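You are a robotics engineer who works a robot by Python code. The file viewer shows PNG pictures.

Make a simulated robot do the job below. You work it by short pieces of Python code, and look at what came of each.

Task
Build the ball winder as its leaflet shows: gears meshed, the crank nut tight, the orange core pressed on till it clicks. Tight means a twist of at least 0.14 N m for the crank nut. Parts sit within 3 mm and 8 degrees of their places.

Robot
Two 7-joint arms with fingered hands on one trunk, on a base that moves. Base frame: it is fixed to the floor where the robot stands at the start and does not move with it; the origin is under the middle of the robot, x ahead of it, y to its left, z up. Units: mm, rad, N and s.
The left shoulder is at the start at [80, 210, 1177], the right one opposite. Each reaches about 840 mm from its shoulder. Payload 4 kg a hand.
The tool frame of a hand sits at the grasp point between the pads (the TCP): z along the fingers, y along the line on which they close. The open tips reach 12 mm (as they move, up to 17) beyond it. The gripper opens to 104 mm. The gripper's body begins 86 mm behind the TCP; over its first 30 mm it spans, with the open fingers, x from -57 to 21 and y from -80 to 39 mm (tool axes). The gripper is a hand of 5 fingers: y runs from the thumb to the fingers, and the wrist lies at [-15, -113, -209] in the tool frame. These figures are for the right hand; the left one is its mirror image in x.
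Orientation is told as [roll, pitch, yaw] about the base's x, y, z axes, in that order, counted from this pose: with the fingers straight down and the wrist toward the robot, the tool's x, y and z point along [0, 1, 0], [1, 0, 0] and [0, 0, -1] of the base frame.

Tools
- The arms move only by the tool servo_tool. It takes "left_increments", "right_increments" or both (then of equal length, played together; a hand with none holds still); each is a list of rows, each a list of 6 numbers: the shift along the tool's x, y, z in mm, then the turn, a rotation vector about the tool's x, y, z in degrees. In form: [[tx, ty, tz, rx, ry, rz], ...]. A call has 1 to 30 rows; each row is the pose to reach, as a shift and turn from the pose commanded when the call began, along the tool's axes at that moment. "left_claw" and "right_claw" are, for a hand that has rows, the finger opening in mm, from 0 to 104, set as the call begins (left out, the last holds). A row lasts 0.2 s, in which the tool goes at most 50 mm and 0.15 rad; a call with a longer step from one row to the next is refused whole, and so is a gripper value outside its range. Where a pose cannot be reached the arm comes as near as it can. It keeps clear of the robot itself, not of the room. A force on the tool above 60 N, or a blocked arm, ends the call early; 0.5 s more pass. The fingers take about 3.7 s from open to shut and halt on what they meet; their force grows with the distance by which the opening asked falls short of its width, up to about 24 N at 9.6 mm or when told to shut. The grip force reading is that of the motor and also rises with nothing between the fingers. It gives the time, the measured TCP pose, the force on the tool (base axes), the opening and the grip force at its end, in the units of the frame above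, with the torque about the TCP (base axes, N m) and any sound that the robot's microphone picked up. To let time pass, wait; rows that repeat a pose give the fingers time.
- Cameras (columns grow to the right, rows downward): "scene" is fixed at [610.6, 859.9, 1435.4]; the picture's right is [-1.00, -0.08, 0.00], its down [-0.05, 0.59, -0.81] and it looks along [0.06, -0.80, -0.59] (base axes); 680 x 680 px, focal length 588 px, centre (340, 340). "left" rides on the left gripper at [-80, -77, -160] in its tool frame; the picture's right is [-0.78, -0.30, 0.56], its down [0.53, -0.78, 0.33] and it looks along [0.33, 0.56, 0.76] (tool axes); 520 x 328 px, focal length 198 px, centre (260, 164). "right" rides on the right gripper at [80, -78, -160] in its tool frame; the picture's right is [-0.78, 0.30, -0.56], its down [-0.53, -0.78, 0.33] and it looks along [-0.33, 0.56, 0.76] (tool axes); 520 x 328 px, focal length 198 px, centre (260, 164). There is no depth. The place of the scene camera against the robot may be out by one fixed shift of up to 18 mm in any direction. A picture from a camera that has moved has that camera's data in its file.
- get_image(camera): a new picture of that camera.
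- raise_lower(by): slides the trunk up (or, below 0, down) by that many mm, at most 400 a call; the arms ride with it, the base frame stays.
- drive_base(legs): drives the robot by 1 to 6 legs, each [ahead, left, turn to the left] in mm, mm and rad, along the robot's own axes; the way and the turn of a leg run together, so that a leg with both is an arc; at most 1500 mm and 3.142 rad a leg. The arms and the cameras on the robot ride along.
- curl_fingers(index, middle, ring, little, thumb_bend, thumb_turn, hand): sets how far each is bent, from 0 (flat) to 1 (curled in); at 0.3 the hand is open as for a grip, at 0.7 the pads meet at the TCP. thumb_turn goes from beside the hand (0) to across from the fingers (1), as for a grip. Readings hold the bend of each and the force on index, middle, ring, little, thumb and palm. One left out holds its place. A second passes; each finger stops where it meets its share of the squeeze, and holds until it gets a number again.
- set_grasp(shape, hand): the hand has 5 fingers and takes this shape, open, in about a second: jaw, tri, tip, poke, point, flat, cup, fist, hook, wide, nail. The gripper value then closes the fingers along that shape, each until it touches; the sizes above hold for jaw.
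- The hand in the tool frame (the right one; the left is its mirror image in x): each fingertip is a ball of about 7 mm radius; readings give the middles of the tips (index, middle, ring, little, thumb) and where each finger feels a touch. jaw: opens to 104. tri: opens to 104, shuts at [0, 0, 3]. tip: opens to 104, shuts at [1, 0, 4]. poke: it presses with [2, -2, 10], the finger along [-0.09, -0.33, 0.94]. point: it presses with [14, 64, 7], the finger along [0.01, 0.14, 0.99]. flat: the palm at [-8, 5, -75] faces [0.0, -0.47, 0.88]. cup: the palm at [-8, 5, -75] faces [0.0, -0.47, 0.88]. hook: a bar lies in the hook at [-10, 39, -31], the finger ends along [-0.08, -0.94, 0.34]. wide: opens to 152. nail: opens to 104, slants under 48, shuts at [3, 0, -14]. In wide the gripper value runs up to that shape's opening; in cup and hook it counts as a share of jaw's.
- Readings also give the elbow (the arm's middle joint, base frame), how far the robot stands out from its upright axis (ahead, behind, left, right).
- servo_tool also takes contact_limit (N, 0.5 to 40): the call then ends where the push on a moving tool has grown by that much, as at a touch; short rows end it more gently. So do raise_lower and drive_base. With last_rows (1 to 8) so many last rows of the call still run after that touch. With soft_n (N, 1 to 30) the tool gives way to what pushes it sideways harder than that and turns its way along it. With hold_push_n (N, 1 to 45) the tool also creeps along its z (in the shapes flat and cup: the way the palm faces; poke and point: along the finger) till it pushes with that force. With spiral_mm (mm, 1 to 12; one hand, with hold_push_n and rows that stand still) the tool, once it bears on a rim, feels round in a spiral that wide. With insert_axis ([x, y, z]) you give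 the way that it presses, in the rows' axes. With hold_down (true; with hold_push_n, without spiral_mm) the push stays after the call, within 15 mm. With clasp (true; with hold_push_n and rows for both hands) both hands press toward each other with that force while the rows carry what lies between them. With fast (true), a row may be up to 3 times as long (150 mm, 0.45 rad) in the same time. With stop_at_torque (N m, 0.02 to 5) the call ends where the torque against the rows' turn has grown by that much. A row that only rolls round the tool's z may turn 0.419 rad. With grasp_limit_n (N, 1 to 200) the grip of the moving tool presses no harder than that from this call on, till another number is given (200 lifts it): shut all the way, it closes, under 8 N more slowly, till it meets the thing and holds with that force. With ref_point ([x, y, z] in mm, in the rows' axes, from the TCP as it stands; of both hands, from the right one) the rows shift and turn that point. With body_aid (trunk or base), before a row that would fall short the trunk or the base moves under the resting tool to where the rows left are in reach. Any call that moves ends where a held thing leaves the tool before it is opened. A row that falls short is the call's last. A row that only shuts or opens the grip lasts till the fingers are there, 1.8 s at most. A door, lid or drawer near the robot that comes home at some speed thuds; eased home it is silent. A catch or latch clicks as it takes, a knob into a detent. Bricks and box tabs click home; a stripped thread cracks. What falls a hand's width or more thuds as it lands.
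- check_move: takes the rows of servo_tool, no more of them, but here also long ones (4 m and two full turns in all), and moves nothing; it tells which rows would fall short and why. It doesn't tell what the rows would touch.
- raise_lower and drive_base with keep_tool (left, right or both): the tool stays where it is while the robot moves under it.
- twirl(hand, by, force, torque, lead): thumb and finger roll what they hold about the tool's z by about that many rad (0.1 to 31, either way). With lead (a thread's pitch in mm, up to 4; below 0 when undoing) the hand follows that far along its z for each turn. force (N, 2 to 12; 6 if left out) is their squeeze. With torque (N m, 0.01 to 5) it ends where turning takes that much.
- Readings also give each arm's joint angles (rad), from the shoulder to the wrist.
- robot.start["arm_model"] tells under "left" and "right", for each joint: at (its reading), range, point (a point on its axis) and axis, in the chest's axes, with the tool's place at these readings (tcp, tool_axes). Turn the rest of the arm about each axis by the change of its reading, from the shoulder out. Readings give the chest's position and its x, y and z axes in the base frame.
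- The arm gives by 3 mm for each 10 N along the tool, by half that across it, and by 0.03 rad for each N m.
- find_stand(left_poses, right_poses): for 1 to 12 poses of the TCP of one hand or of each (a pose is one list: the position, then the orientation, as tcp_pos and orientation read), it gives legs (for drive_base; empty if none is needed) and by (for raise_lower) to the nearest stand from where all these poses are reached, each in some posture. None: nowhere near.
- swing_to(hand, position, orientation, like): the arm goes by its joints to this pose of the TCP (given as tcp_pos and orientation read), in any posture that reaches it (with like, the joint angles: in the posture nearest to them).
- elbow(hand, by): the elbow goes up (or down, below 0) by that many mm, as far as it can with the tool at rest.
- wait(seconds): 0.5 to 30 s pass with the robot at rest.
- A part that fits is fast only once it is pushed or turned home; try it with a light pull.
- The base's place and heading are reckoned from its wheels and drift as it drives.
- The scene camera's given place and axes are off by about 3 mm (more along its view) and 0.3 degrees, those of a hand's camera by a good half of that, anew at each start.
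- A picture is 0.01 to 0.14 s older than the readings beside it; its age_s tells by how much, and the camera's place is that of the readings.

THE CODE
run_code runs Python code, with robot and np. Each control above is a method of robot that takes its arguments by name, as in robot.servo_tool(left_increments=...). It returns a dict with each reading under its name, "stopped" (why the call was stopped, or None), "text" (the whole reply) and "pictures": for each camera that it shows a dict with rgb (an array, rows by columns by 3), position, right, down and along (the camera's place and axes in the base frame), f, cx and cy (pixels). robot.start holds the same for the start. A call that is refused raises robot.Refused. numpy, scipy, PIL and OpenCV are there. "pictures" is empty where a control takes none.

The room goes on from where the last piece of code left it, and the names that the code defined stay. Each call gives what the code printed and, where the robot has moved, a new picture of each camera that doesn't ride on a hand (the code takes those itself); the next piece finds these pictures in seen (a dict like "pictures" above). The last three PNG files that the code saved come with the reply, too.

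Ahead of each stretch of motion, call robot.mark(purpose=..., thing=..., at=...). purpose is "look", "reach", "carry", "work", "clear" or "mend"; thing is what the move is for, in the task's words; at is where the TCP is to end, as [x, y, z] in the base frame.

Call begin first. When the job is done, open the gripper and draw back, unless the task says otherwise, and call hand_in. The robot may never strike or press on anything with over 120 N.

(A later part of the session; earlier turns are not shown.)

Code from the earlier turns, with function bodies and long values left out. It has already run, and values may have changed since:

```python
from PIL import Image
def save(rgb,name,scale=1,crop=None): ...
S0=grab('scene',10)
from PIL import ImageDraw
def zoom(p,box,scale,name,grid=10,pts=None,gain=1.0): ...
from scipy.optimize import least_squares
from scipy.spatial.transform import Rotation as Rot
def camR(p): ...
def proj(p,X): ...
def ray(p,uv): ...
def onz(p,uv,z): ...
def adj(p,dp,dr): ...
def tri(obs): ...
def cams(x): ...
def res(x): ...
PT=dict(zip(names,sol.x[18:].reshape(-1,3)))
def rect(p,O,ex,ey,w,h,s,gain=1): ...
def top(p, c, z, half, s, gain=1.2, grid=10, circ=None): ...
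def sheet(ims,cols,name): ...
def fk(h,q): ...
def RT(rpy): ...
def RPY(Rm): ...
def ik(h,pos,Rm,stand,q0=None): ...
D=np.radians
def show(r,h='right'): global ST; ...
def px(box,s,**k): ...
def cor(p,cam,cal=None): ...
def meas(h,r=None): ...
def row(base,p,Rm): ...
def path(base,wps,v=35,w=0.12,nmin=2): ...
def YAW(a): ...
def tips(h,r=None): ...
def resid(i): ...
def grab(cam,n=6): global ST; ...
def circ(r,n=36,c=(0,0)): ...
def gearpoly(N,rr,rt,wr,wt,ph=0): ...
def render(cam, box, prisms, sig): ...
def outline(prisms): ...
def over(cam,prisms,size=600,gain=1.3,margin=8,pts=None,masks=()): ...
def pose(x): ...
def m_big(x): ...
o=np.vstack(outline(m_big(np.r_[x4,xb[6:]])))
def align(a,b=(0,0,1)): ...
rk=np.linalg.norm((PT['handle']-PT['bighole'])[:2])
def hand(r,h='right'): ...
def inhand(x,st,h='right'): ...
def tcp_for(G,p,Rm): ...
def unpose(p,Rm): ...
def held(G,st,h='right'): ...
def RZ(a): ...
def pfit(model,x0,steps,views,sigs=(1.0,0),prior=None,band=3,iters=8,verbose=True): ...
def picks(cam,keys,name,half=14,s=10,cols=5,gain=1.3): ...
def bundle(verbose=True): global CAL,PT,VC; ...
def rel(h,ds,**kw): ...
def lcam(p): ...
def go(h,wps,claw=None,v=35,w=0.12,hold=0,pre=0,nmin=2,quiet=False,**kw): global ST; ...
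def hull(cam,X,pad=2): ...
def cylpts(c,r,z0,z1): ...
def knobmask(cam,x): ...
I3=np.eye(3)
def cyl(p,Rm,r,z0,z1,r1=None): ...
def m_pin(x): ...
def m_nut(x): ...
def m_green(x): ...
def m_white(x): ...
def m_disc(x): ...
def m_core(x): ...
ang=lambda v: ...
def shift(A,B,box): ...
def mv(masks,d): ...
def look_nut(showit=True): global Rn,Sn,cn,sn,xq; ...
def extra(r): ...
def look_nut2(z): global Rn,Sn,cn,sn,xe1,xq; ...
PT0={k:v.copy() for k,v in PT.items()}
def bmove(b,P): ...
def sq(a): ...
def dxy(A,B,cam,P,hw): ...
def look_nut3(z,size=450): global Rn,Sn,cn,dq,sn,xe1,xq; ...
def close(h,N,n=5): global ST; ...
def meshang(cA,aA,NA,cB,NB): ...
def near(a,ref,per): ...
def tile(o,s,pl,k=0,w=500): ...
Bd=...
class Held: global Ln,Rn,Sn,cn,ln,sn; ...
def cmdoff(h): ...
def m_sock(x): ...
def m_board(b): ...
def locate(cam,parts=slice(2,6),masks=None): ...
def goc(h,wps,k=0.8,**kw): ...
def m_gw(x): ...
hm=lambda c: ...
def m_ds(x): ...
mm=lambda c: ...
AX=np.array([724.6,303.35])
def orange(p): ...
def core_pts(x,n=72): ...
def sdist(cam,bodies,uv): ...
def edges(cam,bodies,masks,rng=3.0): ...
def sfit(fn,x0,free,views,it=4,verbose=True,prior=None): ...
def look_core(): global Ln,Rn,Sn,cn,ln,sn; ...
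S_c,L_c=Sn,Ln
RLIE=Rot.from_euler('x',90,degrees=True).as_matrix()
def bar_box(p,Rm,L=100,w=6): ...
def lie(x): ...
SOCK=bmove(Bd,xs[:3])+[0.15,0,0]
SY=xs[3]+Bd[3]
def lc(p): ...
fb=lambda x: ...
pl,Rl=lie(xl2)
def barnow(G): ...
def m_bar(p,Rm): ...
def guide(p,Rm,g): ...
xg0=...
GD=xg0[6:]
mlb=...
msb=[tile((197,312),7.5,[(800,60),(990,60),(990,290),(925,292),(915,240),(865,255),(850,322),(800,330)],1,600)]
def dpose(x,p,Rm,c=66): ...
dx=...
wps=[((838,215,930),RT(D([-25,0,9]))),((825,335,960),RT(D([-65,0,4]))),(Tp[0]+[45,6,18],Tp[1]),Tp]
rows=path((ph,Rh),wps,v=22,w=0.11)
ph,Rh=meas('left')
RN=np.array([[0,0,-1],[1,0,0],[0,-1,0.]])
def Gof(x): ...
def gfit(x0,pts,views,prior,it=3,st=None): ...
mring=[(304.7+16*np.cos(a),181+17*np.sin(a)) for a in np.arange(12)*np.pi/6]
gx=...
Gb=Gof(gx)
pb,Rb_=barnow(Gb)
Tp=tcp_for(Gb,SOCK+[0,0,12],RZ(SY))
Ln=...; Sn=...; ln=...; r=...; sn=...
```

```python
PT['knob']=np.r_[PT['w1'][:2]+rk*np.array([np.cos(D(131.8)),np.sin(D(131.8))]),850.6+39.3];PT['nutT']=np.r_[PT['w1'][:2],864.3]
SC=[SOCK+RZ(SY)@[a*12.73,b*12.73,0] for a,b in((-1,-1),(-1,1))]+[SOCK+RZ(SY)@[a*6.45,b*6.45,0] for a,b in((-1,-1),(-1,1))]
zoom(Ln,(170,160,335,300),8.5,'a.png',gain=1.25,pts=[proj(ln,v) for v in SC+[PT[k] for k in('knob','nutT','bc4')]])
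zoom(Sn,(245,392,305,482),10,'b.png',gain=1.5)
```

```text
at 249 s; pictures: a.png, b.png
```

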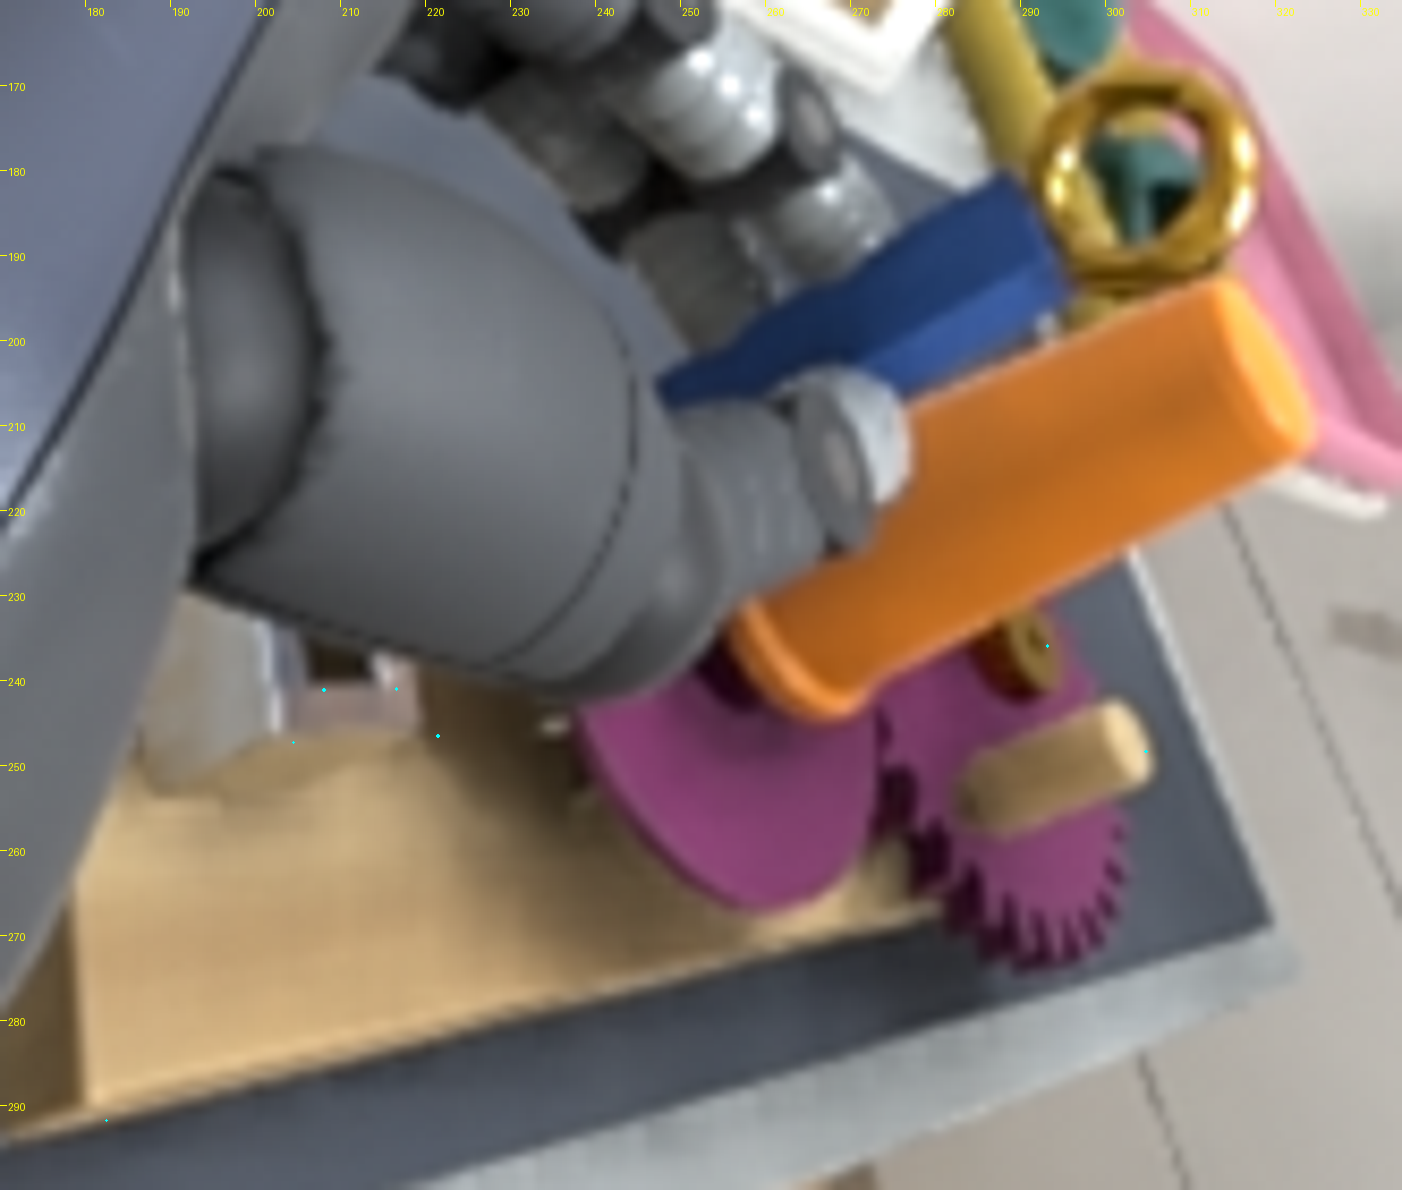

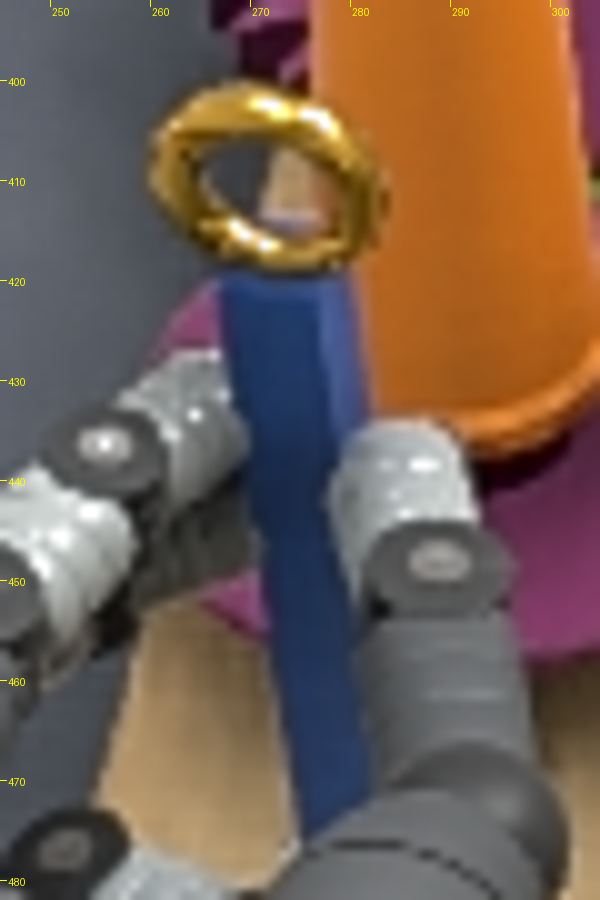

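```python
Lp=lambda a,b:np.array([170+a/8.5,160+b/8.5]);Sp=lambda a,b:np.array([245+a/10,392+b/10])
stat=[(SC[0],Lp(420,729)),(SC[1],Lp(280,736)),(SC[2],Lp(378,680)),(SC[3],Lp(308,683)),(PT['knob'],Lp(1130,742)),(PT['nutT'],Lp(1033,642)),(PT['bc4'],Lp(91,1108)),(np.r_[725.2,303,968],Lp(1267,360)),(PT0['m2']+[3,0,0],Lp(1277,922))]
print([np.round(proj(ln,X)-u,1).tolist() for X,u in stat])
ph,Rh=meas('left')
def ldist(c,A,B,u):
    a,b=proj(c,A),proj(c,B);t=(b-a)/np.linalg.norm(b-a);return t[0]*(u-a)[1]-t[1]*(u-a)[0]
def full(z):
    Rr=Rot.from_rotvec(z[9:12]).as_matrix();c=adj(ln,z[6:9]+(Rr-I3)@(ln['position']-ph),z[9:12])
    G=Gof(z[:6]);return c,ph+z[6:9]+Rr@Rh@G[0],Rr@Rh@G[1]
def f(z):
    c,p,Rm=full(z);W=lambda *v:p+Rm@np.array(v,float)
    o=[(proj(c,X)-u)/0.4 for X,u in stat]
    o+=[(proj(c,W(0,0,110.5))-Lp(1148,176))/.3,(proj(sn,W(0,0,110.5))-Sp(267,180))/.3]
    o+=[(proj(c,W(a,b,z[12]))-u)/.5 for a,b,u in((6,6,Lp(1003,171)),(-6,6,Lp(1045,262)),(-6,-6,Lp(1072,297)))]
    E=[(sn,6,6,Sp(222,300)),(sn,6,6,Sp(272,650)),(sn,6,6,Sp(286,740)),(sn,6,6,Sp(300,830)),(sn,-6,6,Sp(318,295)),(sn,-6,6,Sp(330,400)),(sn,-6,-6,Sp(356,290)),(sn,-6,-6,Sp(369,400)),
       (c,6,6,Lp(950,198)),(c,6,6,Lp(680,366)),(c,-6,6,Lp(870,362)),(c,-6,-6,Lp(920,392))]
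    o+=[np.array([ldist(k,W(a,b,0),W(a,b,100),u) for k,a,b,u in E])/.35]
    o+=[(z[:6]-[1.5,-2.1,4.5,0,-1.5,0])/[1.2,.5,.6,1.2,1.2,4],z[6:9]/1.2,z[9:12]/.004,[(z[12]-99)/1.]]
    return np.concatenate(o)
s=least_squares(f,np.r_[gx,np.zeros(6),99],x_scale=[1]*9+[.003]*3+[1],loss='soft_l1',f_scale=1.5);print(s.cost,s.x[:9],s.x[9:12]*1000,s.x[12]);print(s.fun)
c,pb,Rb_=full(s.x);print('foot',pb,'pose',unpose(pb,Rb_),'socket',SOCK)
C=np.linalg.inv(s.jac.T@s.jac);Jf=np.array([(full(s.x+1e-4*e)[1]-pb)/1e-4 for e in np.eye(13)]).T;print('sd foot',np.sqrt(np.diag(Jf@C@Jf.T)),np.sqrt(np.diag(C))[3:6])
```

```text
[[2.1, 0.8], [1.6, 0.7], [2.2, 1.1], [1.9, 0.8], [1.9, 1.1], [1.7, 0.5], [1.8, 1.5], [2.4, 1.0], [1.5, 1.4]]
17.28725391712063 [ 0.91 -1.08  4.4   1.08 -0.14 -3.01 -1.4  -0.4   2.08] [-0.9   3.06 -4.94] 97.58474458757615
[ 0.54 -0.14 -0.85 -0.29  0.71  0.58 -0.03 -0.03  0.13  0.37  0.17 -1.13 -0.12  0.63  0.36  1.04  0.03  0.48 -0.43 -0.41  1.07  0.24 -0.14  0.19 -0.69  0.42
  4.04 -0.59  1.56  0.05 -0.02 -0.09  0.26 -0.64 -0.18 -0.84 -1.51  0.28 -0.11  0.8  -0.49  2.04 -0.16  0.9   1.14 -0.75 -1.16 -0.33  1.73 -0.22  0.77 -1.24
 -1.42]
foot [725.17 384.78 871.61] pose [725.17 384.78 871.61   0.95   2.53  -6.98] socket [726.45 383.46 857.51]
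sd foot [0.56 1.53 0.66] [0.94 0.46 1.4 ]
at 249 s; pictures: none, as the robot has not moved
```

```python
zz=s.x.copy();ph,Rh=meas('left');dL=zz[6:9]
Gb=(Rh.T@(pb-dL-ph),Rh.T@Rb_)
TB=lambda z,d=(0,0):tcp_for(Gb,np.r_[SOCK[:2]+d,z]-dL,RZ(SY))
r=goc('left',[TB(862.5),TB(843)],v=1.8,w=0.025,contact_limit=2.5);hand(r,'left');extra(r)
def look_bar():
    global Ln,Sn,ln,sn
    Ln=grab('left',8);Sn=grab('scene',8);ph,Rh=meas('left');Rr=Rot.from_rotvec(zz[9:12]).as_matrix();ln=lc(Ln)
    ln=adj(ln,dL+(Rr-I3)@(ln['position']-ph),zz[9:12]);sn=cor(Sn,'scene');p,Rm=barnow(Gb);print('foot by readings',unpose(p+dL,Rm))
    sheet([over(c,m_bar(p+dL,Rm)+m_board(Bd)[4:],650,margin=12,gain=1.4) for c in(ln,sn)],2,'a.png')
look_bar()
```

```text
t 251.6 stopped stopped in row 10 (left hand): the force on the tool changed by as much as was asked; the commanded pose now lies on the row's line, as far along as the tool got | pos [728.9, 387.0, 925.3] rpy [-90.87   0.06   2.23] F [0.1, -0.1, 0.4] M [0.0, 0.0, 0.01] w 4.4 g 9.7 ff [5.7, 4.6, 0.0, 0.0, 10.2, 0.0]
tips [[-8.0, 8.1, 4.0], [9.1, 9.4, 4.0], [1.0, -13.5, 3.1]] touch [[-8.2, 4.1, 4.0], [8.9, 4.5, 3.5], None, None, [1.3, -8.0, 4.1]]
["left joints allow a turn about the tool's z of: [0.873, -2.094]", "stopped in row 10 (left hand): the force on the tool changed by as much as was asked; the commanded pose now lies on the row's line, as far along as the tool got"]
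foot by readings [726.49 382.33 860.54   0.16   0.07  -1.06]
at 252 s; pictures: scene, a.png
```

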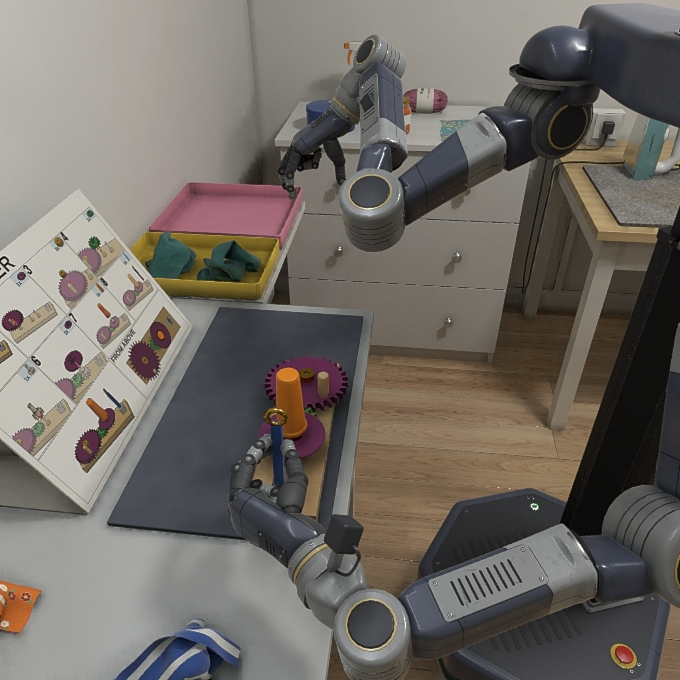

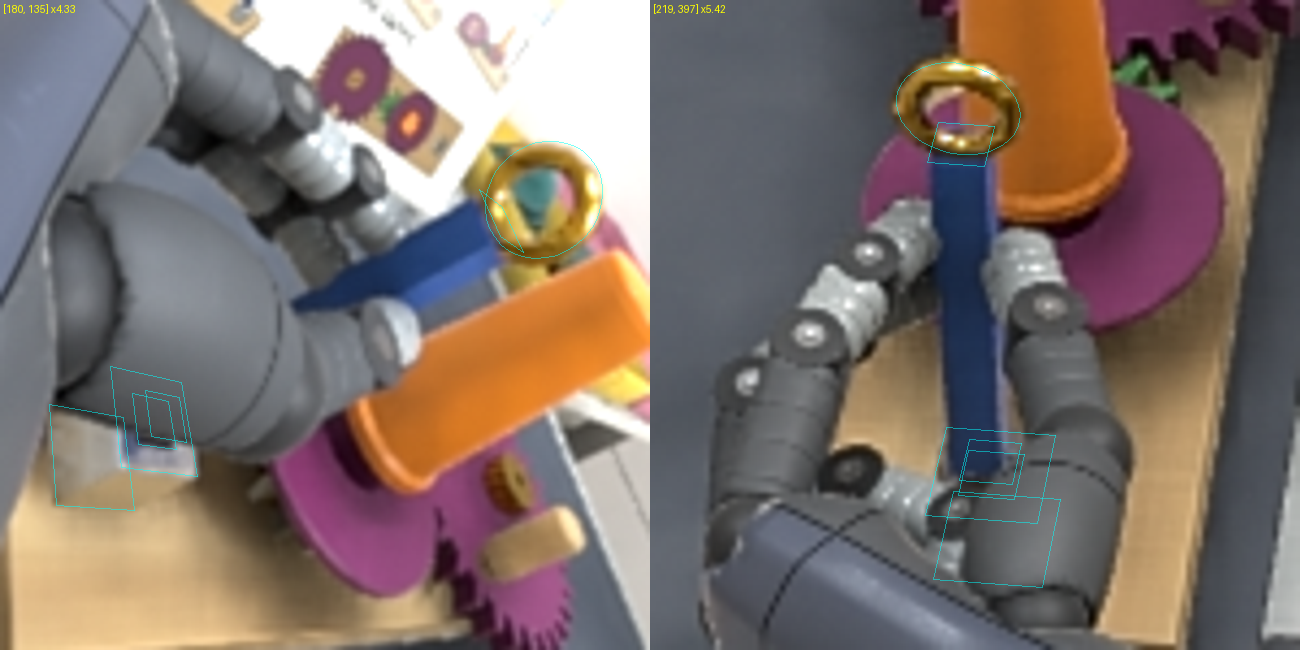

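```python
def zl(cam,box,s,lines,gain=1.5):
    im=Image.fromarray(np.clip(cam['rgb']*gain,0,255).astype(np.uint8)).crop(box).resize((int((box[2]-box[0])*s),int((box[3]-box[1])*s)),Image.BICUBIC);d=ImageDraw.Draw(im,'RGBA')
    for A,B,col in lines:
        for t in np.linspace(0,1,max(2,int(np.linalg.norm(A-B)/4)+1)):
            q=(proj(cam,A+(B-A)*t)-box[:2])*s;d.ellipse([q[0]-1.2,q[1]-1.2,q[0]+1.2,q[1]+1.2],fill=col)
    return im
def blines(p,Rm):
    Ls=[(p+Rm@[a,b,0],p+Rm@[a,b,98],(255,255,0)) for a,b in((6,6),(-6,6),(-6,-6))]
    for w in(6.45,12.73):
        q=[SOCK+RZ(SY)@[a,b,0] for a,b in sq(w)];Ls+=[(q[i],q[i-1],(0,255,255)) for i in range(4)]
    return Ls
p,Rm=barnow(Gb);Ls=blines(p+dL,Rm)
zl(sn,(252,402,308,502),11,Ls,1.7).save('a.png');zl(ln,(185,162,325,262),10,Ls,1.3).save('b.png')
```

```text
at 252 s; pictures: a.png, b.png
```

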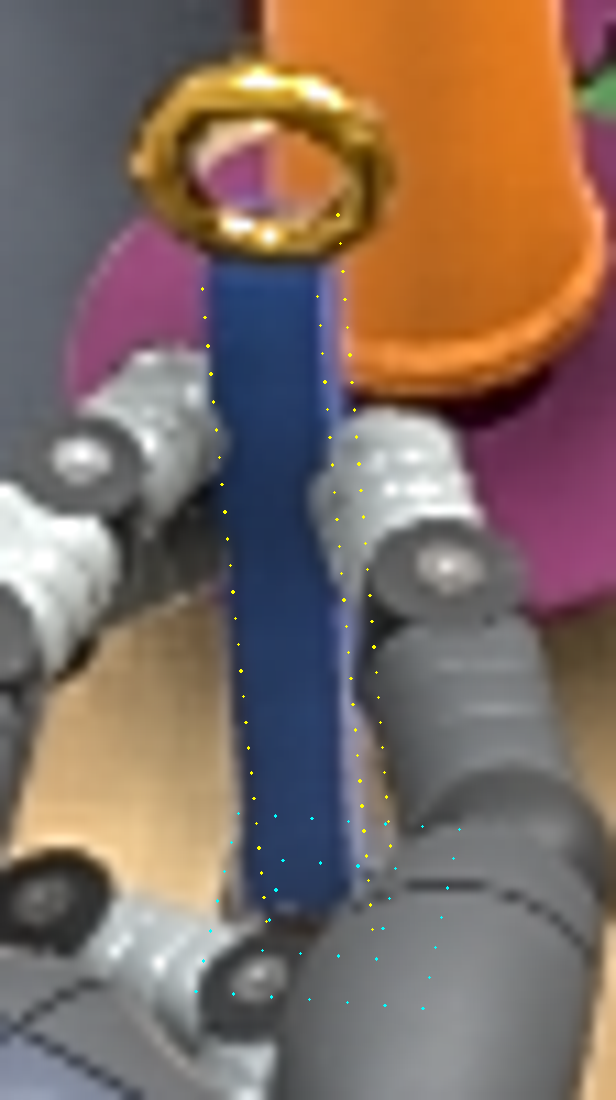

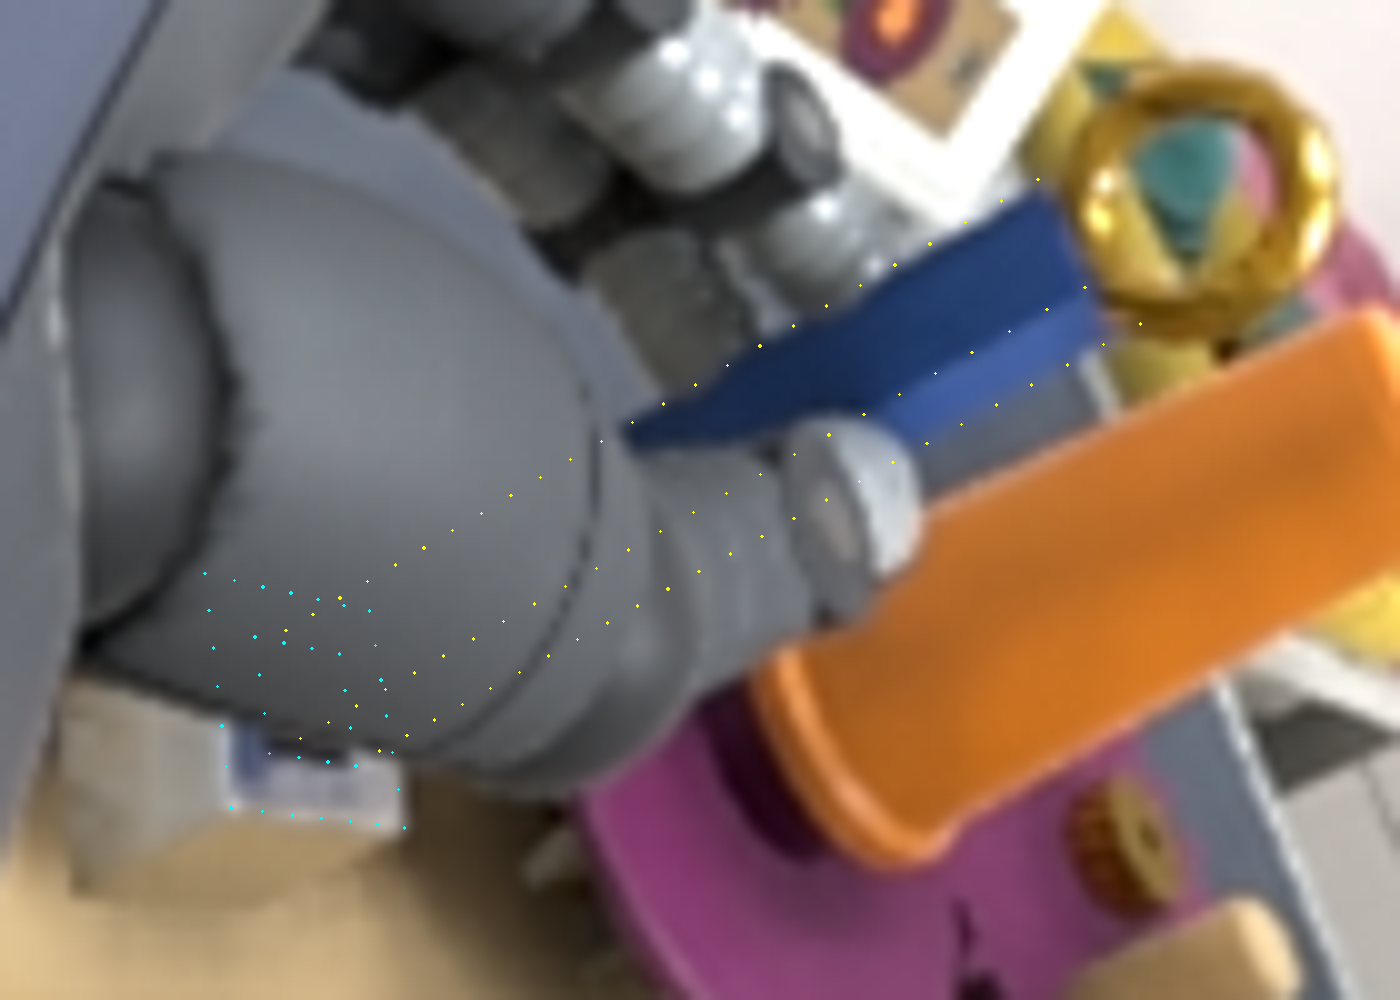

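```python
Sp=lambda a,b:np.array([252+a/11,402+b/11])
ff=onz(sn,Sp(299.5,910),858.2);print(ff-[0.1,6,0]-SOCK)
pb,Rb_=pose([ff[0]-0.1,0.5*(ff[1]-6+382.3),858.5,0,-1.6,1.0])
ph,Rh=meas('left');Gb=(Rh.T@(pb-dL-ph),Rh.T@Rb_)
r=goc('left',[TB(859.5,(1.5,-0.5)),TB(859.2),TB(842)],k=0.6,v=1.5,w=0.02,contact_limit=3);hand(r,'left');extra(r)
look_bar();p,Rm=barnow(Gb);Ls=blines(p+dL,Rm)
sheet([zl(sn,(252,405,308,505),8,Ls,1.7),zl(ln,(185,162,325,262),6,Ls,1.3)],2,'a.png')
```

```text
[ 3.09 -5.08  0.69]
t 255.5 stopped None | pos [728.5, 391.0, 908.4] rpy [-90.87   1.55   0.69] F [-0.4, -0.4, -0.5] M [-0.02, 0.04, 0.0] w 4.3 g 10.6 ff [5.6, 4.7, 0.0, 0.0, 10.3, 0.0]
tips [[-8.6, 7.6, 3.9], [9.1, 9.4, 4.0], [1.0, -13.5, 3.1]] touch [[-7.5, 3.2, 3.8], [8.6, 3.9, 4.8], None, None, [1.1, -8.4, 3.2]]
["left joints allow a turn about the tool's z of: [0.698, -1.92]"]
foot by readings [727.18 384.26 841.58  -0.06  -0.11  -0.55]
at 255 s; pictures: scene, a.png
```

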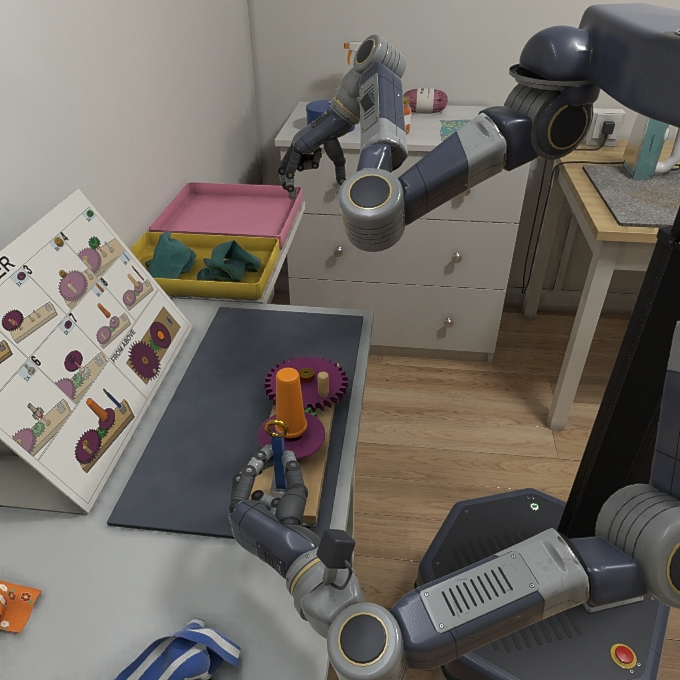

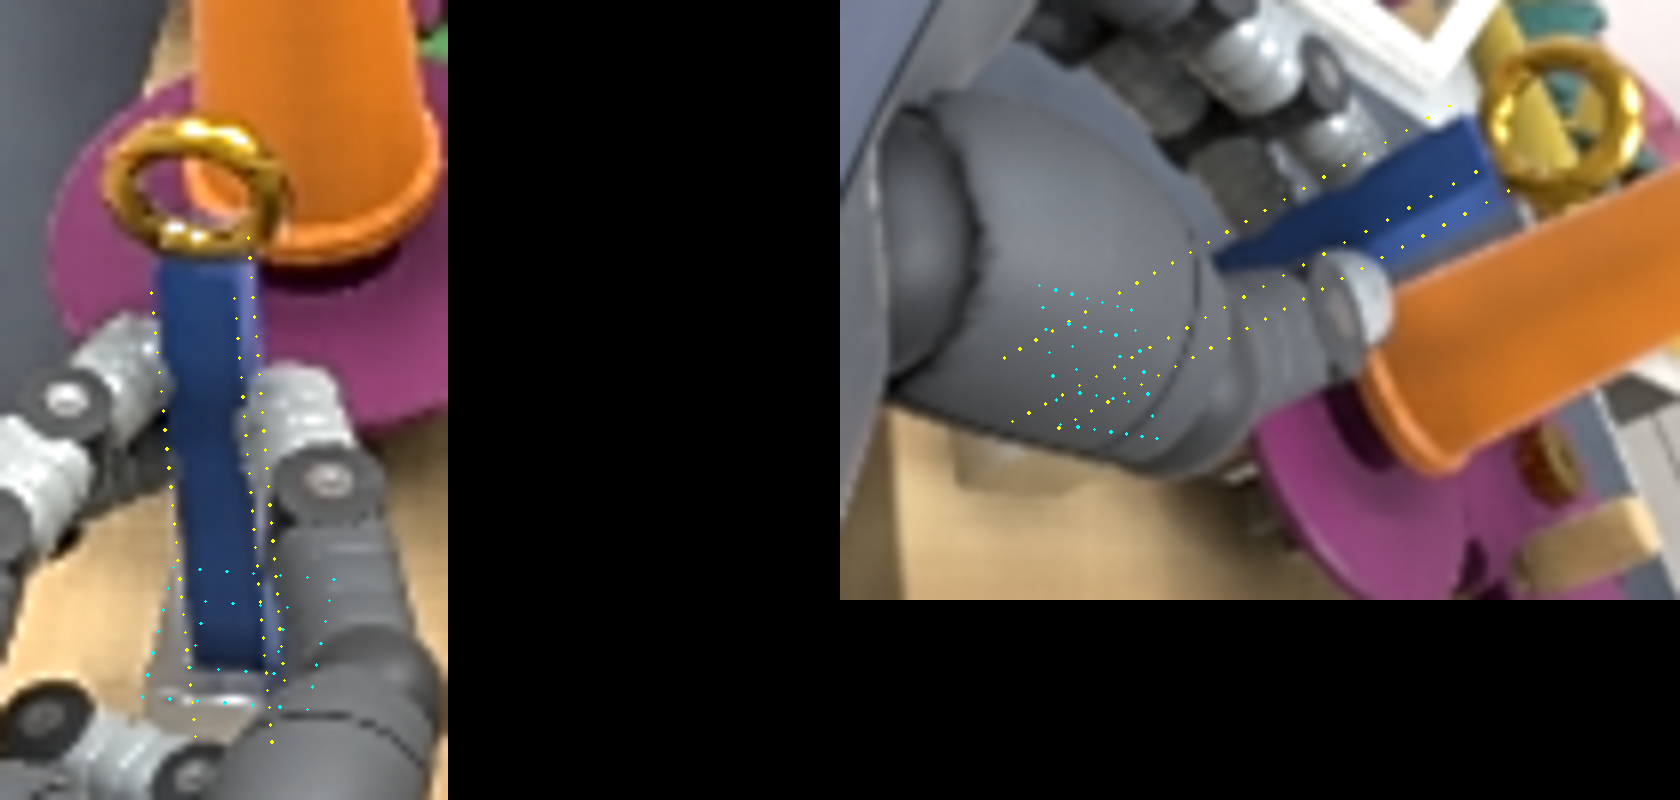

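```python
robot.mark(purpose='work',thing='yarn guide',at=[728,390.5,903])
r=rel('left',[(-0.4,-0.4,-3),(-0.4,-0.4,-16)],v=1.2,contact_limit=12,grasp_limit_n=18);hand(r,'left');extra(r)
look_bar();p,Rm=barnow(Gb);Ls=blines(p+dL,Rm)
zl(sn,(252,405,308,505),8,Ls,1.7).save('a.png')
```

```text
t 259.3 stopped stopped in row 16 (left hand): the force on the tool changed by as much as was asked; the commanded pose now lies on the row's line, as far along as the tool got | pos [728.0, 391.4, 900.0] rpy [-91.5    1.2    0.74] F [0.1, 0.3, 2.4] M [-0.01, -0.01, -0.02] w 4.4 g 18.5 ff [9.4, 8.2, 0.1, 0.1, 17.8, 0.1]
tips [[-8.6, 7.6, 3.9], [9.1, 9.4, 4.0], [-0.5, -11.8, 3.4]] touch [[-9.1, 3.7, 4.9], [9.5, 5.8, 4.3], None, None, [-0.1, -8.3, 3.1]]
["left joints allow a turn about the tool's z of: [0.698, -1.92]", "stopped in row 16 (left hand): the force on the tool changed by as much as was asked; the commanded pose now lies on the row's line, as far along as the tool got"]
foot by readings [727.11 383.91 833.25  -0.69  -0.46  -0.47]
at 259 s; pictures: scene, a.png
```

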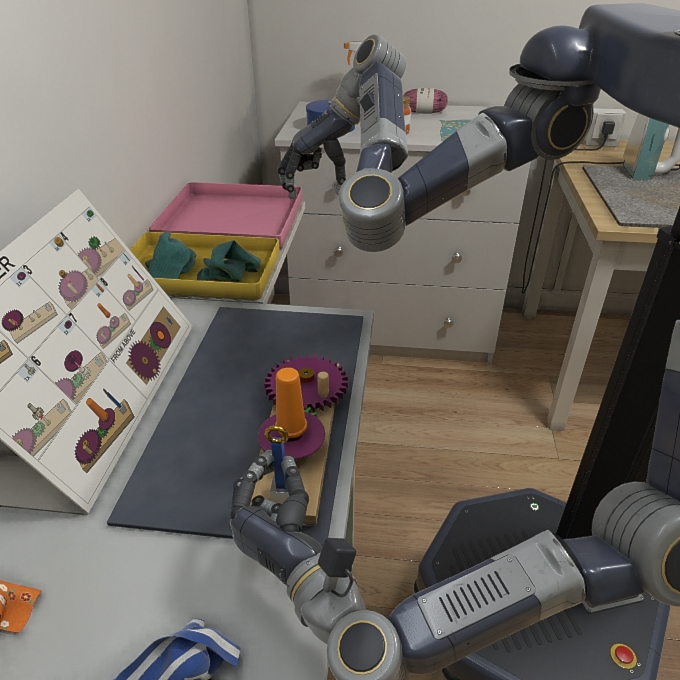

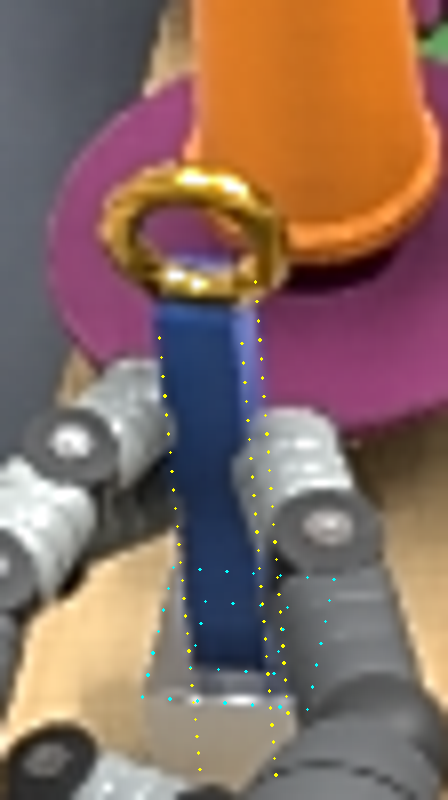

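```python
def ony(cam,uv,y):
    d=ray(cam,uv);return cam['position']+d*(y-cam['position'][1])/d[1]
print('ring now',ony(sn,(276.1,434),383.5))
K=[(PT['bc1'],(80,562)),(PT['bc3'],(1213,740)),(PT['bc4'],(1302,540)),(PT['nutT'],(372,417)),(np.r_[AX,968],(856,167)),(np.r_[AX,878],(854,447)),(SOCK,(1155,556)),(PT['bc1']-[0,0,22.5],(80,637)),(PT['bc3']-[0,0,22.5],(1203,815))]
X=np.array([k[0] for k in K])-SOCK;U=np.array([k[1] for k in K],float)
def lp(v,X):
    c=X@Rot.from_rotvec(v[:3]).as_matrix()+[v[3],v[4],0];return [720,450]+v[5]*c[:,:2]*[1,v[7]]/(1+c[:,2:]*v[6])
R0_=np.array([[0,1,0],[.6,0,-.8],[-.8,0,-.6]]).T
s_=least_squares(lambda v:np.r_[(lp(v,X)-U).ravel(),(v[7]-1)*200],np.r_[Rot.from_matrix(R0_).as_rotvec(),100,30,3.8,0,1]);print(np.abs(s_.fun).max())
print({h:lp(s_.x,np.array([[0,0,h]]))[0].round() for h in(84,87,90,93)})
S_a=Sn
ph0,Rh=meas('left')
r=go('left',[(ph0+[0,0,3.0],Rh)],v=1.2,contact_limit=6,hold=2);extra(r);print(r.get('left_mean force'))
Sn=grab('scene',6);print('ring shift px',shift(S_a,Sn,(264,424,289,446)))
zl(cor(Sn,'scene'),(252,405,308,505),8,Ls,1.7).save('a.png')
```

```text
ring now [727.83 383.5  945.37]
6.1709475489331
{84: array([1156.,  296.]), 87: array([1155.,  287.]), 90: array([1155.,  278.]), 93: array([1155.,  269.])}
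t 260.9 stopped None | pos [727.8, 390.2, 901.0] rpy [-90.87   1.78   0.23] F [0.2, 0.4, 0.3] M [0.02, -0.03, 0.01] w 4.4 g 17.5 ff [9.1, 8.7, 0.0, 0.0, 18.0, 0.1]
["left joints allow a turn about the tool's z of: [0.698, -1.92]"]
[-0.21, -0.04, -0.27]
ring shift px (0.871, array([ 0.64, -1.08], dtype=float32))
at 261 s; pictures: scene, a.png
```

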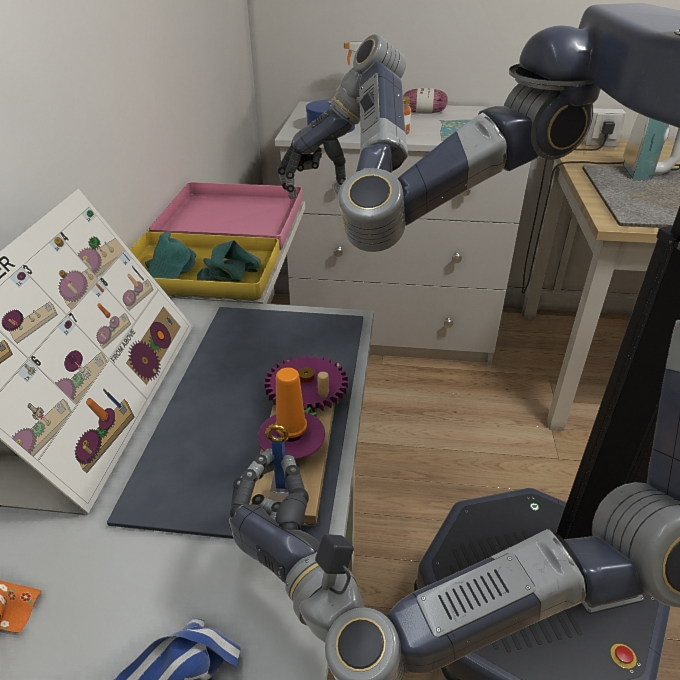

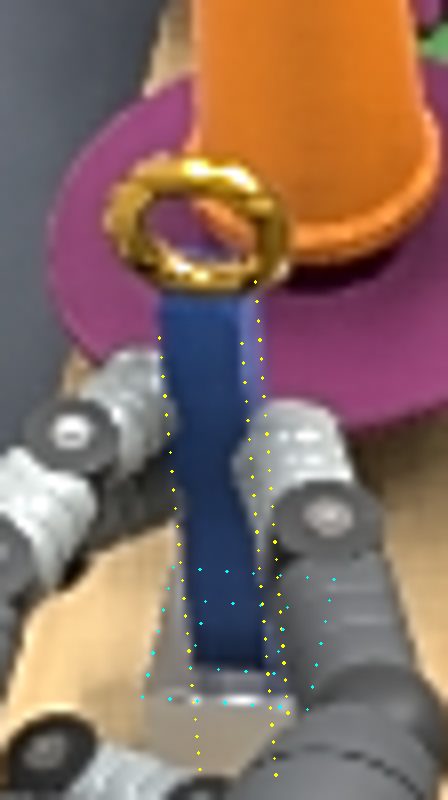

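```python
r=rel('left',[(0,0.4,-3),(0,0.4,-20)],v=1.5,contact_limit=22,grasp_limit_n=24);hand(r,'left');extra(r)
Sn=grab('scene',6);print('ring shift px',shift(S_a,Sn,(264,424,289,446)))
zl(cor(Sn,'scene'),(252,405,308,505),8,Ls,1.7).save('a.png')
```

```text
t 264.2 stopped None | pos [727.8, 391.9, 892.7] rpy [-91.5    0.97   0.29] F [1.3, -0.4, 20.5] M [-0.04, -0.11, 0.02] w 1.8 g 23.8 ff [12.3, 11.8, 0.1, 0.0, 23.0, 0.0]
tips [[-8.6, 7.6, 3.9], [6.4, 8.8, 4.1], [-7.1, -12.5, 3.2]] touch [[-8.5, 3.9, 3.5], [6.3, 4.4, 4.2], None, None, [-6.0, -8.4, 2.9]]
["left joints allow a turn about the tool's z of: [0.524, -1.92]"]
ring shift px (0.915, array([ 0.41, -0.1 ], dtype=float32))
at 264 s; pictures: scene, a.png
```

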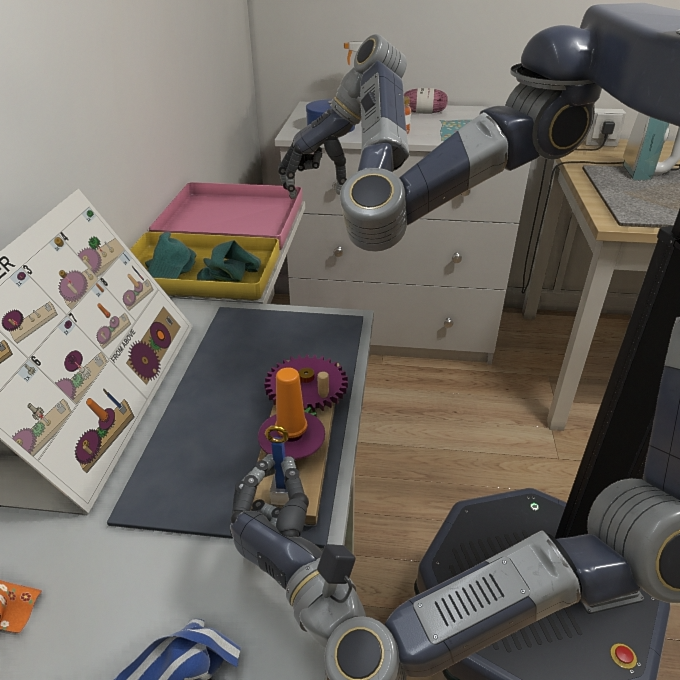

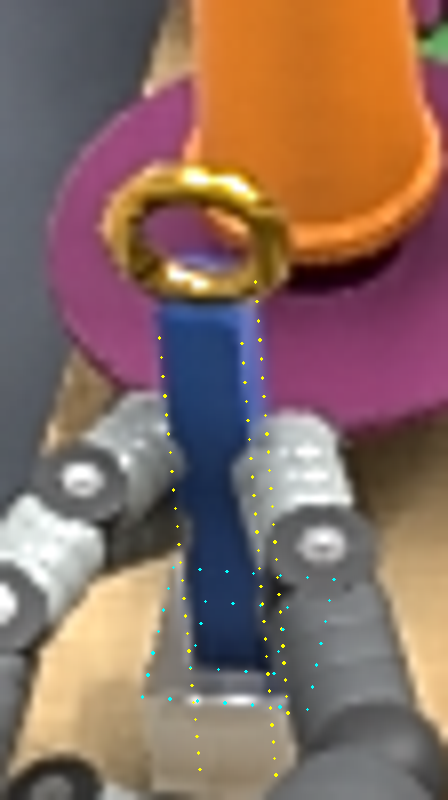

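```python
r=rel('left',[(0,-0.3,14)],v=5)
ph,Rh=meas('left')
wps=[(ph+[0,35,12],Rh),(ph+[-25,85,85],RT(D([-75,0,0]))),((640,490,1060),RT(D([-50,0,0])))]
ck=robot.check_move(left_increments=path((ph,Rh),wps,v=20))['text'];print(ck.split('\n')[0])
if ck.startswith('every') and r['left_force'][2]<7:
    robot.mark(purpose='clear',thing='yarn guide',at=[640,490,1060])
    r=go('left',wps,claw=70,pre=4,v=20,w=0.09);hand(r,'left');extra(r)
Ln=grab('left',10);Sn=grab('scene',10);ln=lc(Ln);sn=cor(Sn,'scene')
zoom(Sn,(230,340,370,535),6,'a.png',grid=0,gain=1.35)
u=proj(ln,[724,280,880]).astype(int);zoom(Ln,(u[0]-80,u[1]-75,u[0]+80,u[1]+65),7,'b.png',grid=20,gain=1.2)
```

```text
t 265.5 stopped None | pos [726.7, 390.2, 894.8] rpy [-90.81   1.66   0.23] F [1.1, 0.7, 0.1] M [0.0, -0.08, 0.04] w 1.9 g 23.7 ff [12.6, 13.0, 0.1, 0.0, 24.8, 0.0]
every row is in reach
t 270.8 stopped None | pos [638.8, 488.5, 1059.5] rpy [-49.9    0.11   0.17] F [-0.1, -0.1, -1.0] M [-0.02, 0.02, -0.02] w 70.1 g 0.0 ff [0.1, 0.0, 0.0, 0.0, 0.1, 0.1]
tips [[-9.1, 42.4, 5.7], [9.6, 41.9, 3.7], [0.2, -43.2, 3.2]] touch None
["left joints allow a turn about the tool's z of: [1.396, -2.094]"]
at 271 s; pictures: scene, a.png, b.png
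```

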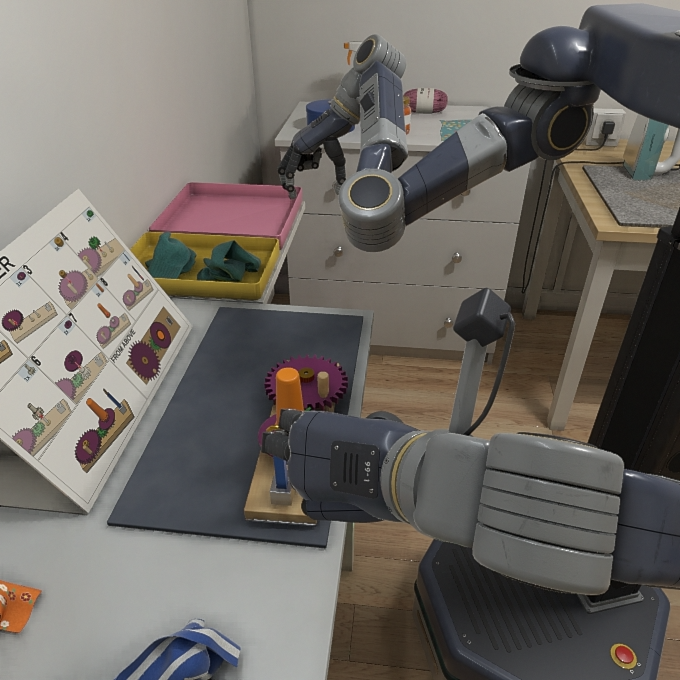

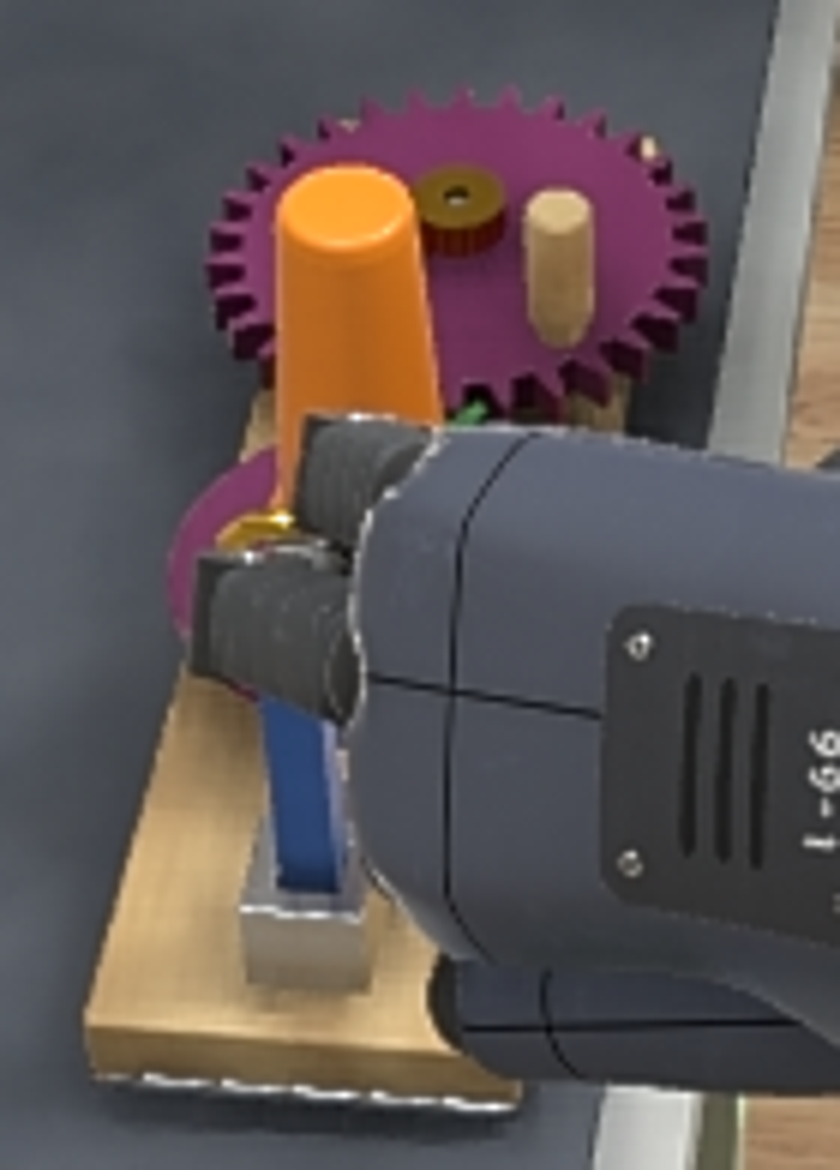

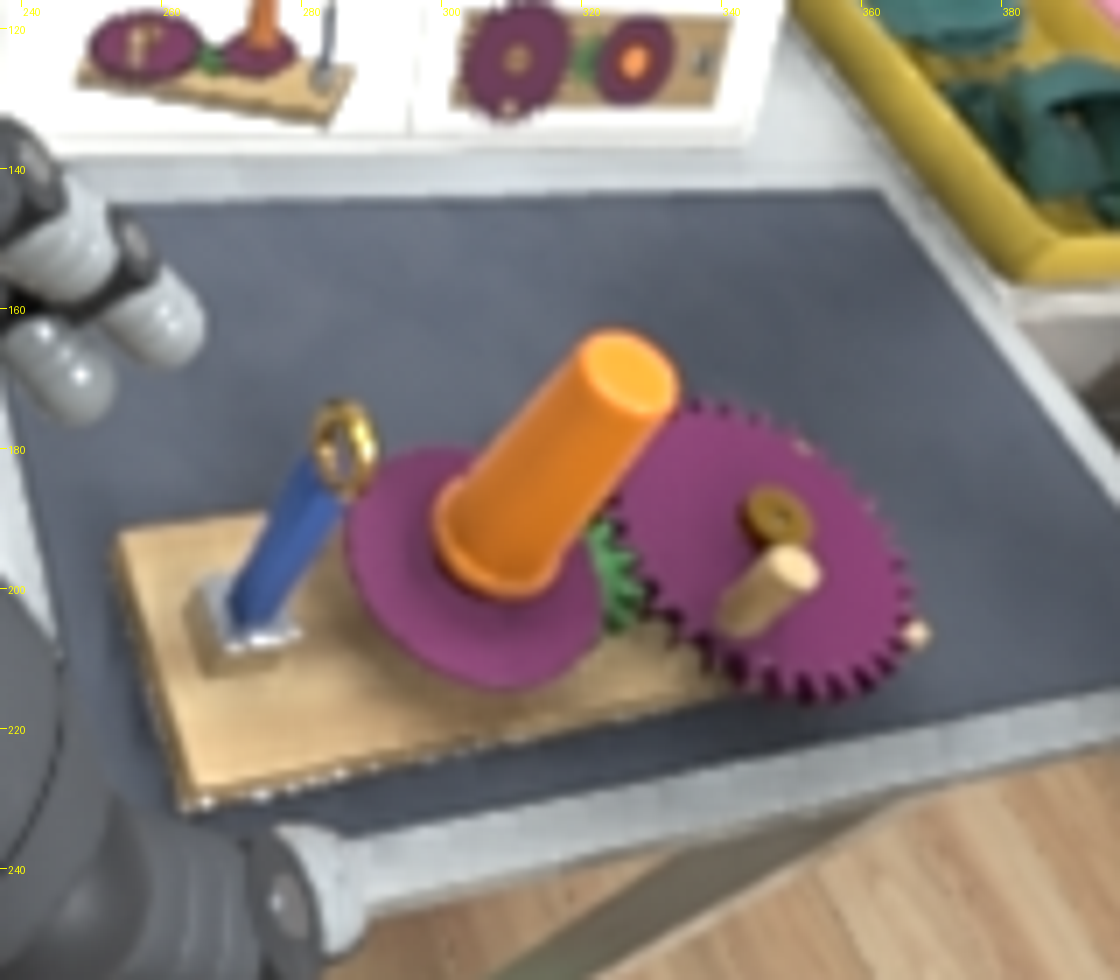

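```python
print('core top',shift(S_c,Sn,(272,362,304,400)),'nut+gear',shift(S_c,Sn,(298,352,352,400)),'ring top',shift(S_a,Sn,(264,421,278,430)))
for n,b in(('leaflet',(20,300,120,450)),('striped cloth',(120,610,245,679)),('orange cloth',(1,575,50,640)),('trays',(135,200,270,275)),('mat',(100,505,160,540))): print(n,shift(S0,Sn,b))
o=np.array([u[0]-80,u[1]-75])
for n,X,q in(('ring',SOCK+[0,0,87.5],(344,447)),('core top',np.r_[AX,968],(630,372)),('nut',PT['nutT'],(781,514)),('bc3',PT['bc3'],(120,535))): print(n,proj(ln,X)-(o+np.array(q)/7))
```

```text
Traceback (most recent call last):
  File "code95", line 2, in <module>
    print('core top',shift(S_c,Sn,(272,362,304,400)),'nut+gear',shift(S_c,Sn,(298,352,352,400)),'ring top',shift(S_a,Sn,(264,421,278,430)))
                                                                                                           ~~~~~^^^^^^^^^^^^^^^^^^^^^^^^^^
  File "code39", line 4, in shift
    Wm=np.eye(2,3,dtype=np.float32);cc,Wm=cv2.findTransformECC(a,b,Wm,cv2.MOTION_TRANSLATION,(3,100,1e-6),None,1);return round(cc,3),Wm[:,2]
                                          ~~~~~~~~~~~~~~~~~~~~^^^^^^^^^^^^^^^^^^^^^^^^^^^^^^^^^^^^^^^^^^^^^^^^^^^
cv2.error: OpenCV(4.12.0) /io/opencv/modules/video/src/ecc.cpp:589: error: (-7:Iterations do not converge) The algorithm stopped before its convergence. The correlation is going to be minimized. Images may be uncorrelated or non-overlapped in function 'findTransformECC'
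at 271 s; pictures: none, as the robot has not moved
```

```python
print('core top',shift(S_c,Sn,(272,362,304,400)),'nut+gear',shift(S_c,Sn,(298,352,352,400)))
for n,b in(('leaflet',(20,300,120,450)),('striped cloth',(120,610,245,679)),('orange cloth',(1,575,50,640)),('trays',(135,200,270,275)),('mat',(100,505,160,540))): print(n,shift(S0,Sn,b))
o=np.array([u[0]-80,u[1]-75])
for n,X,q in(('ring',SOCK+[0,0,87.5],(344,447)),('core top',np.r_[AX,968],(630,372)),('nut',PT['nutT'],(781,514)),('bc3',PT['bc3'],(120,535))): print(n,proj(ln,X)-(o+np.array(q)/7))
```

```text
core top (0.986, array([-0.09, -0.15], dtype=float32)) nut+gear (0.893, array([-0.15, -0.21], dtype=float32))
leaflet (1.0, array([ 0.03, -0.02], dtype=float32))
striped cloth (0.997, array([ 0.01, -0.02], dtype=float32))
orange cloth (0.999, array([ 0.02, -0.03], dtype=float32))
trays (0.983, array([ 0.08, -0.  ], dtype=float32))
mat (0.974, array([-1.44, -0.01], dtype=float32))
ring [0.21 0.22]
core top [0.84 0.05]
nut [0.72 0.28]
bc3 [ 0.48 -0.35]
at 271 s; pictures: none, as the robot has not moved
```

Request:
hand_in()

```text
Handed in.
```

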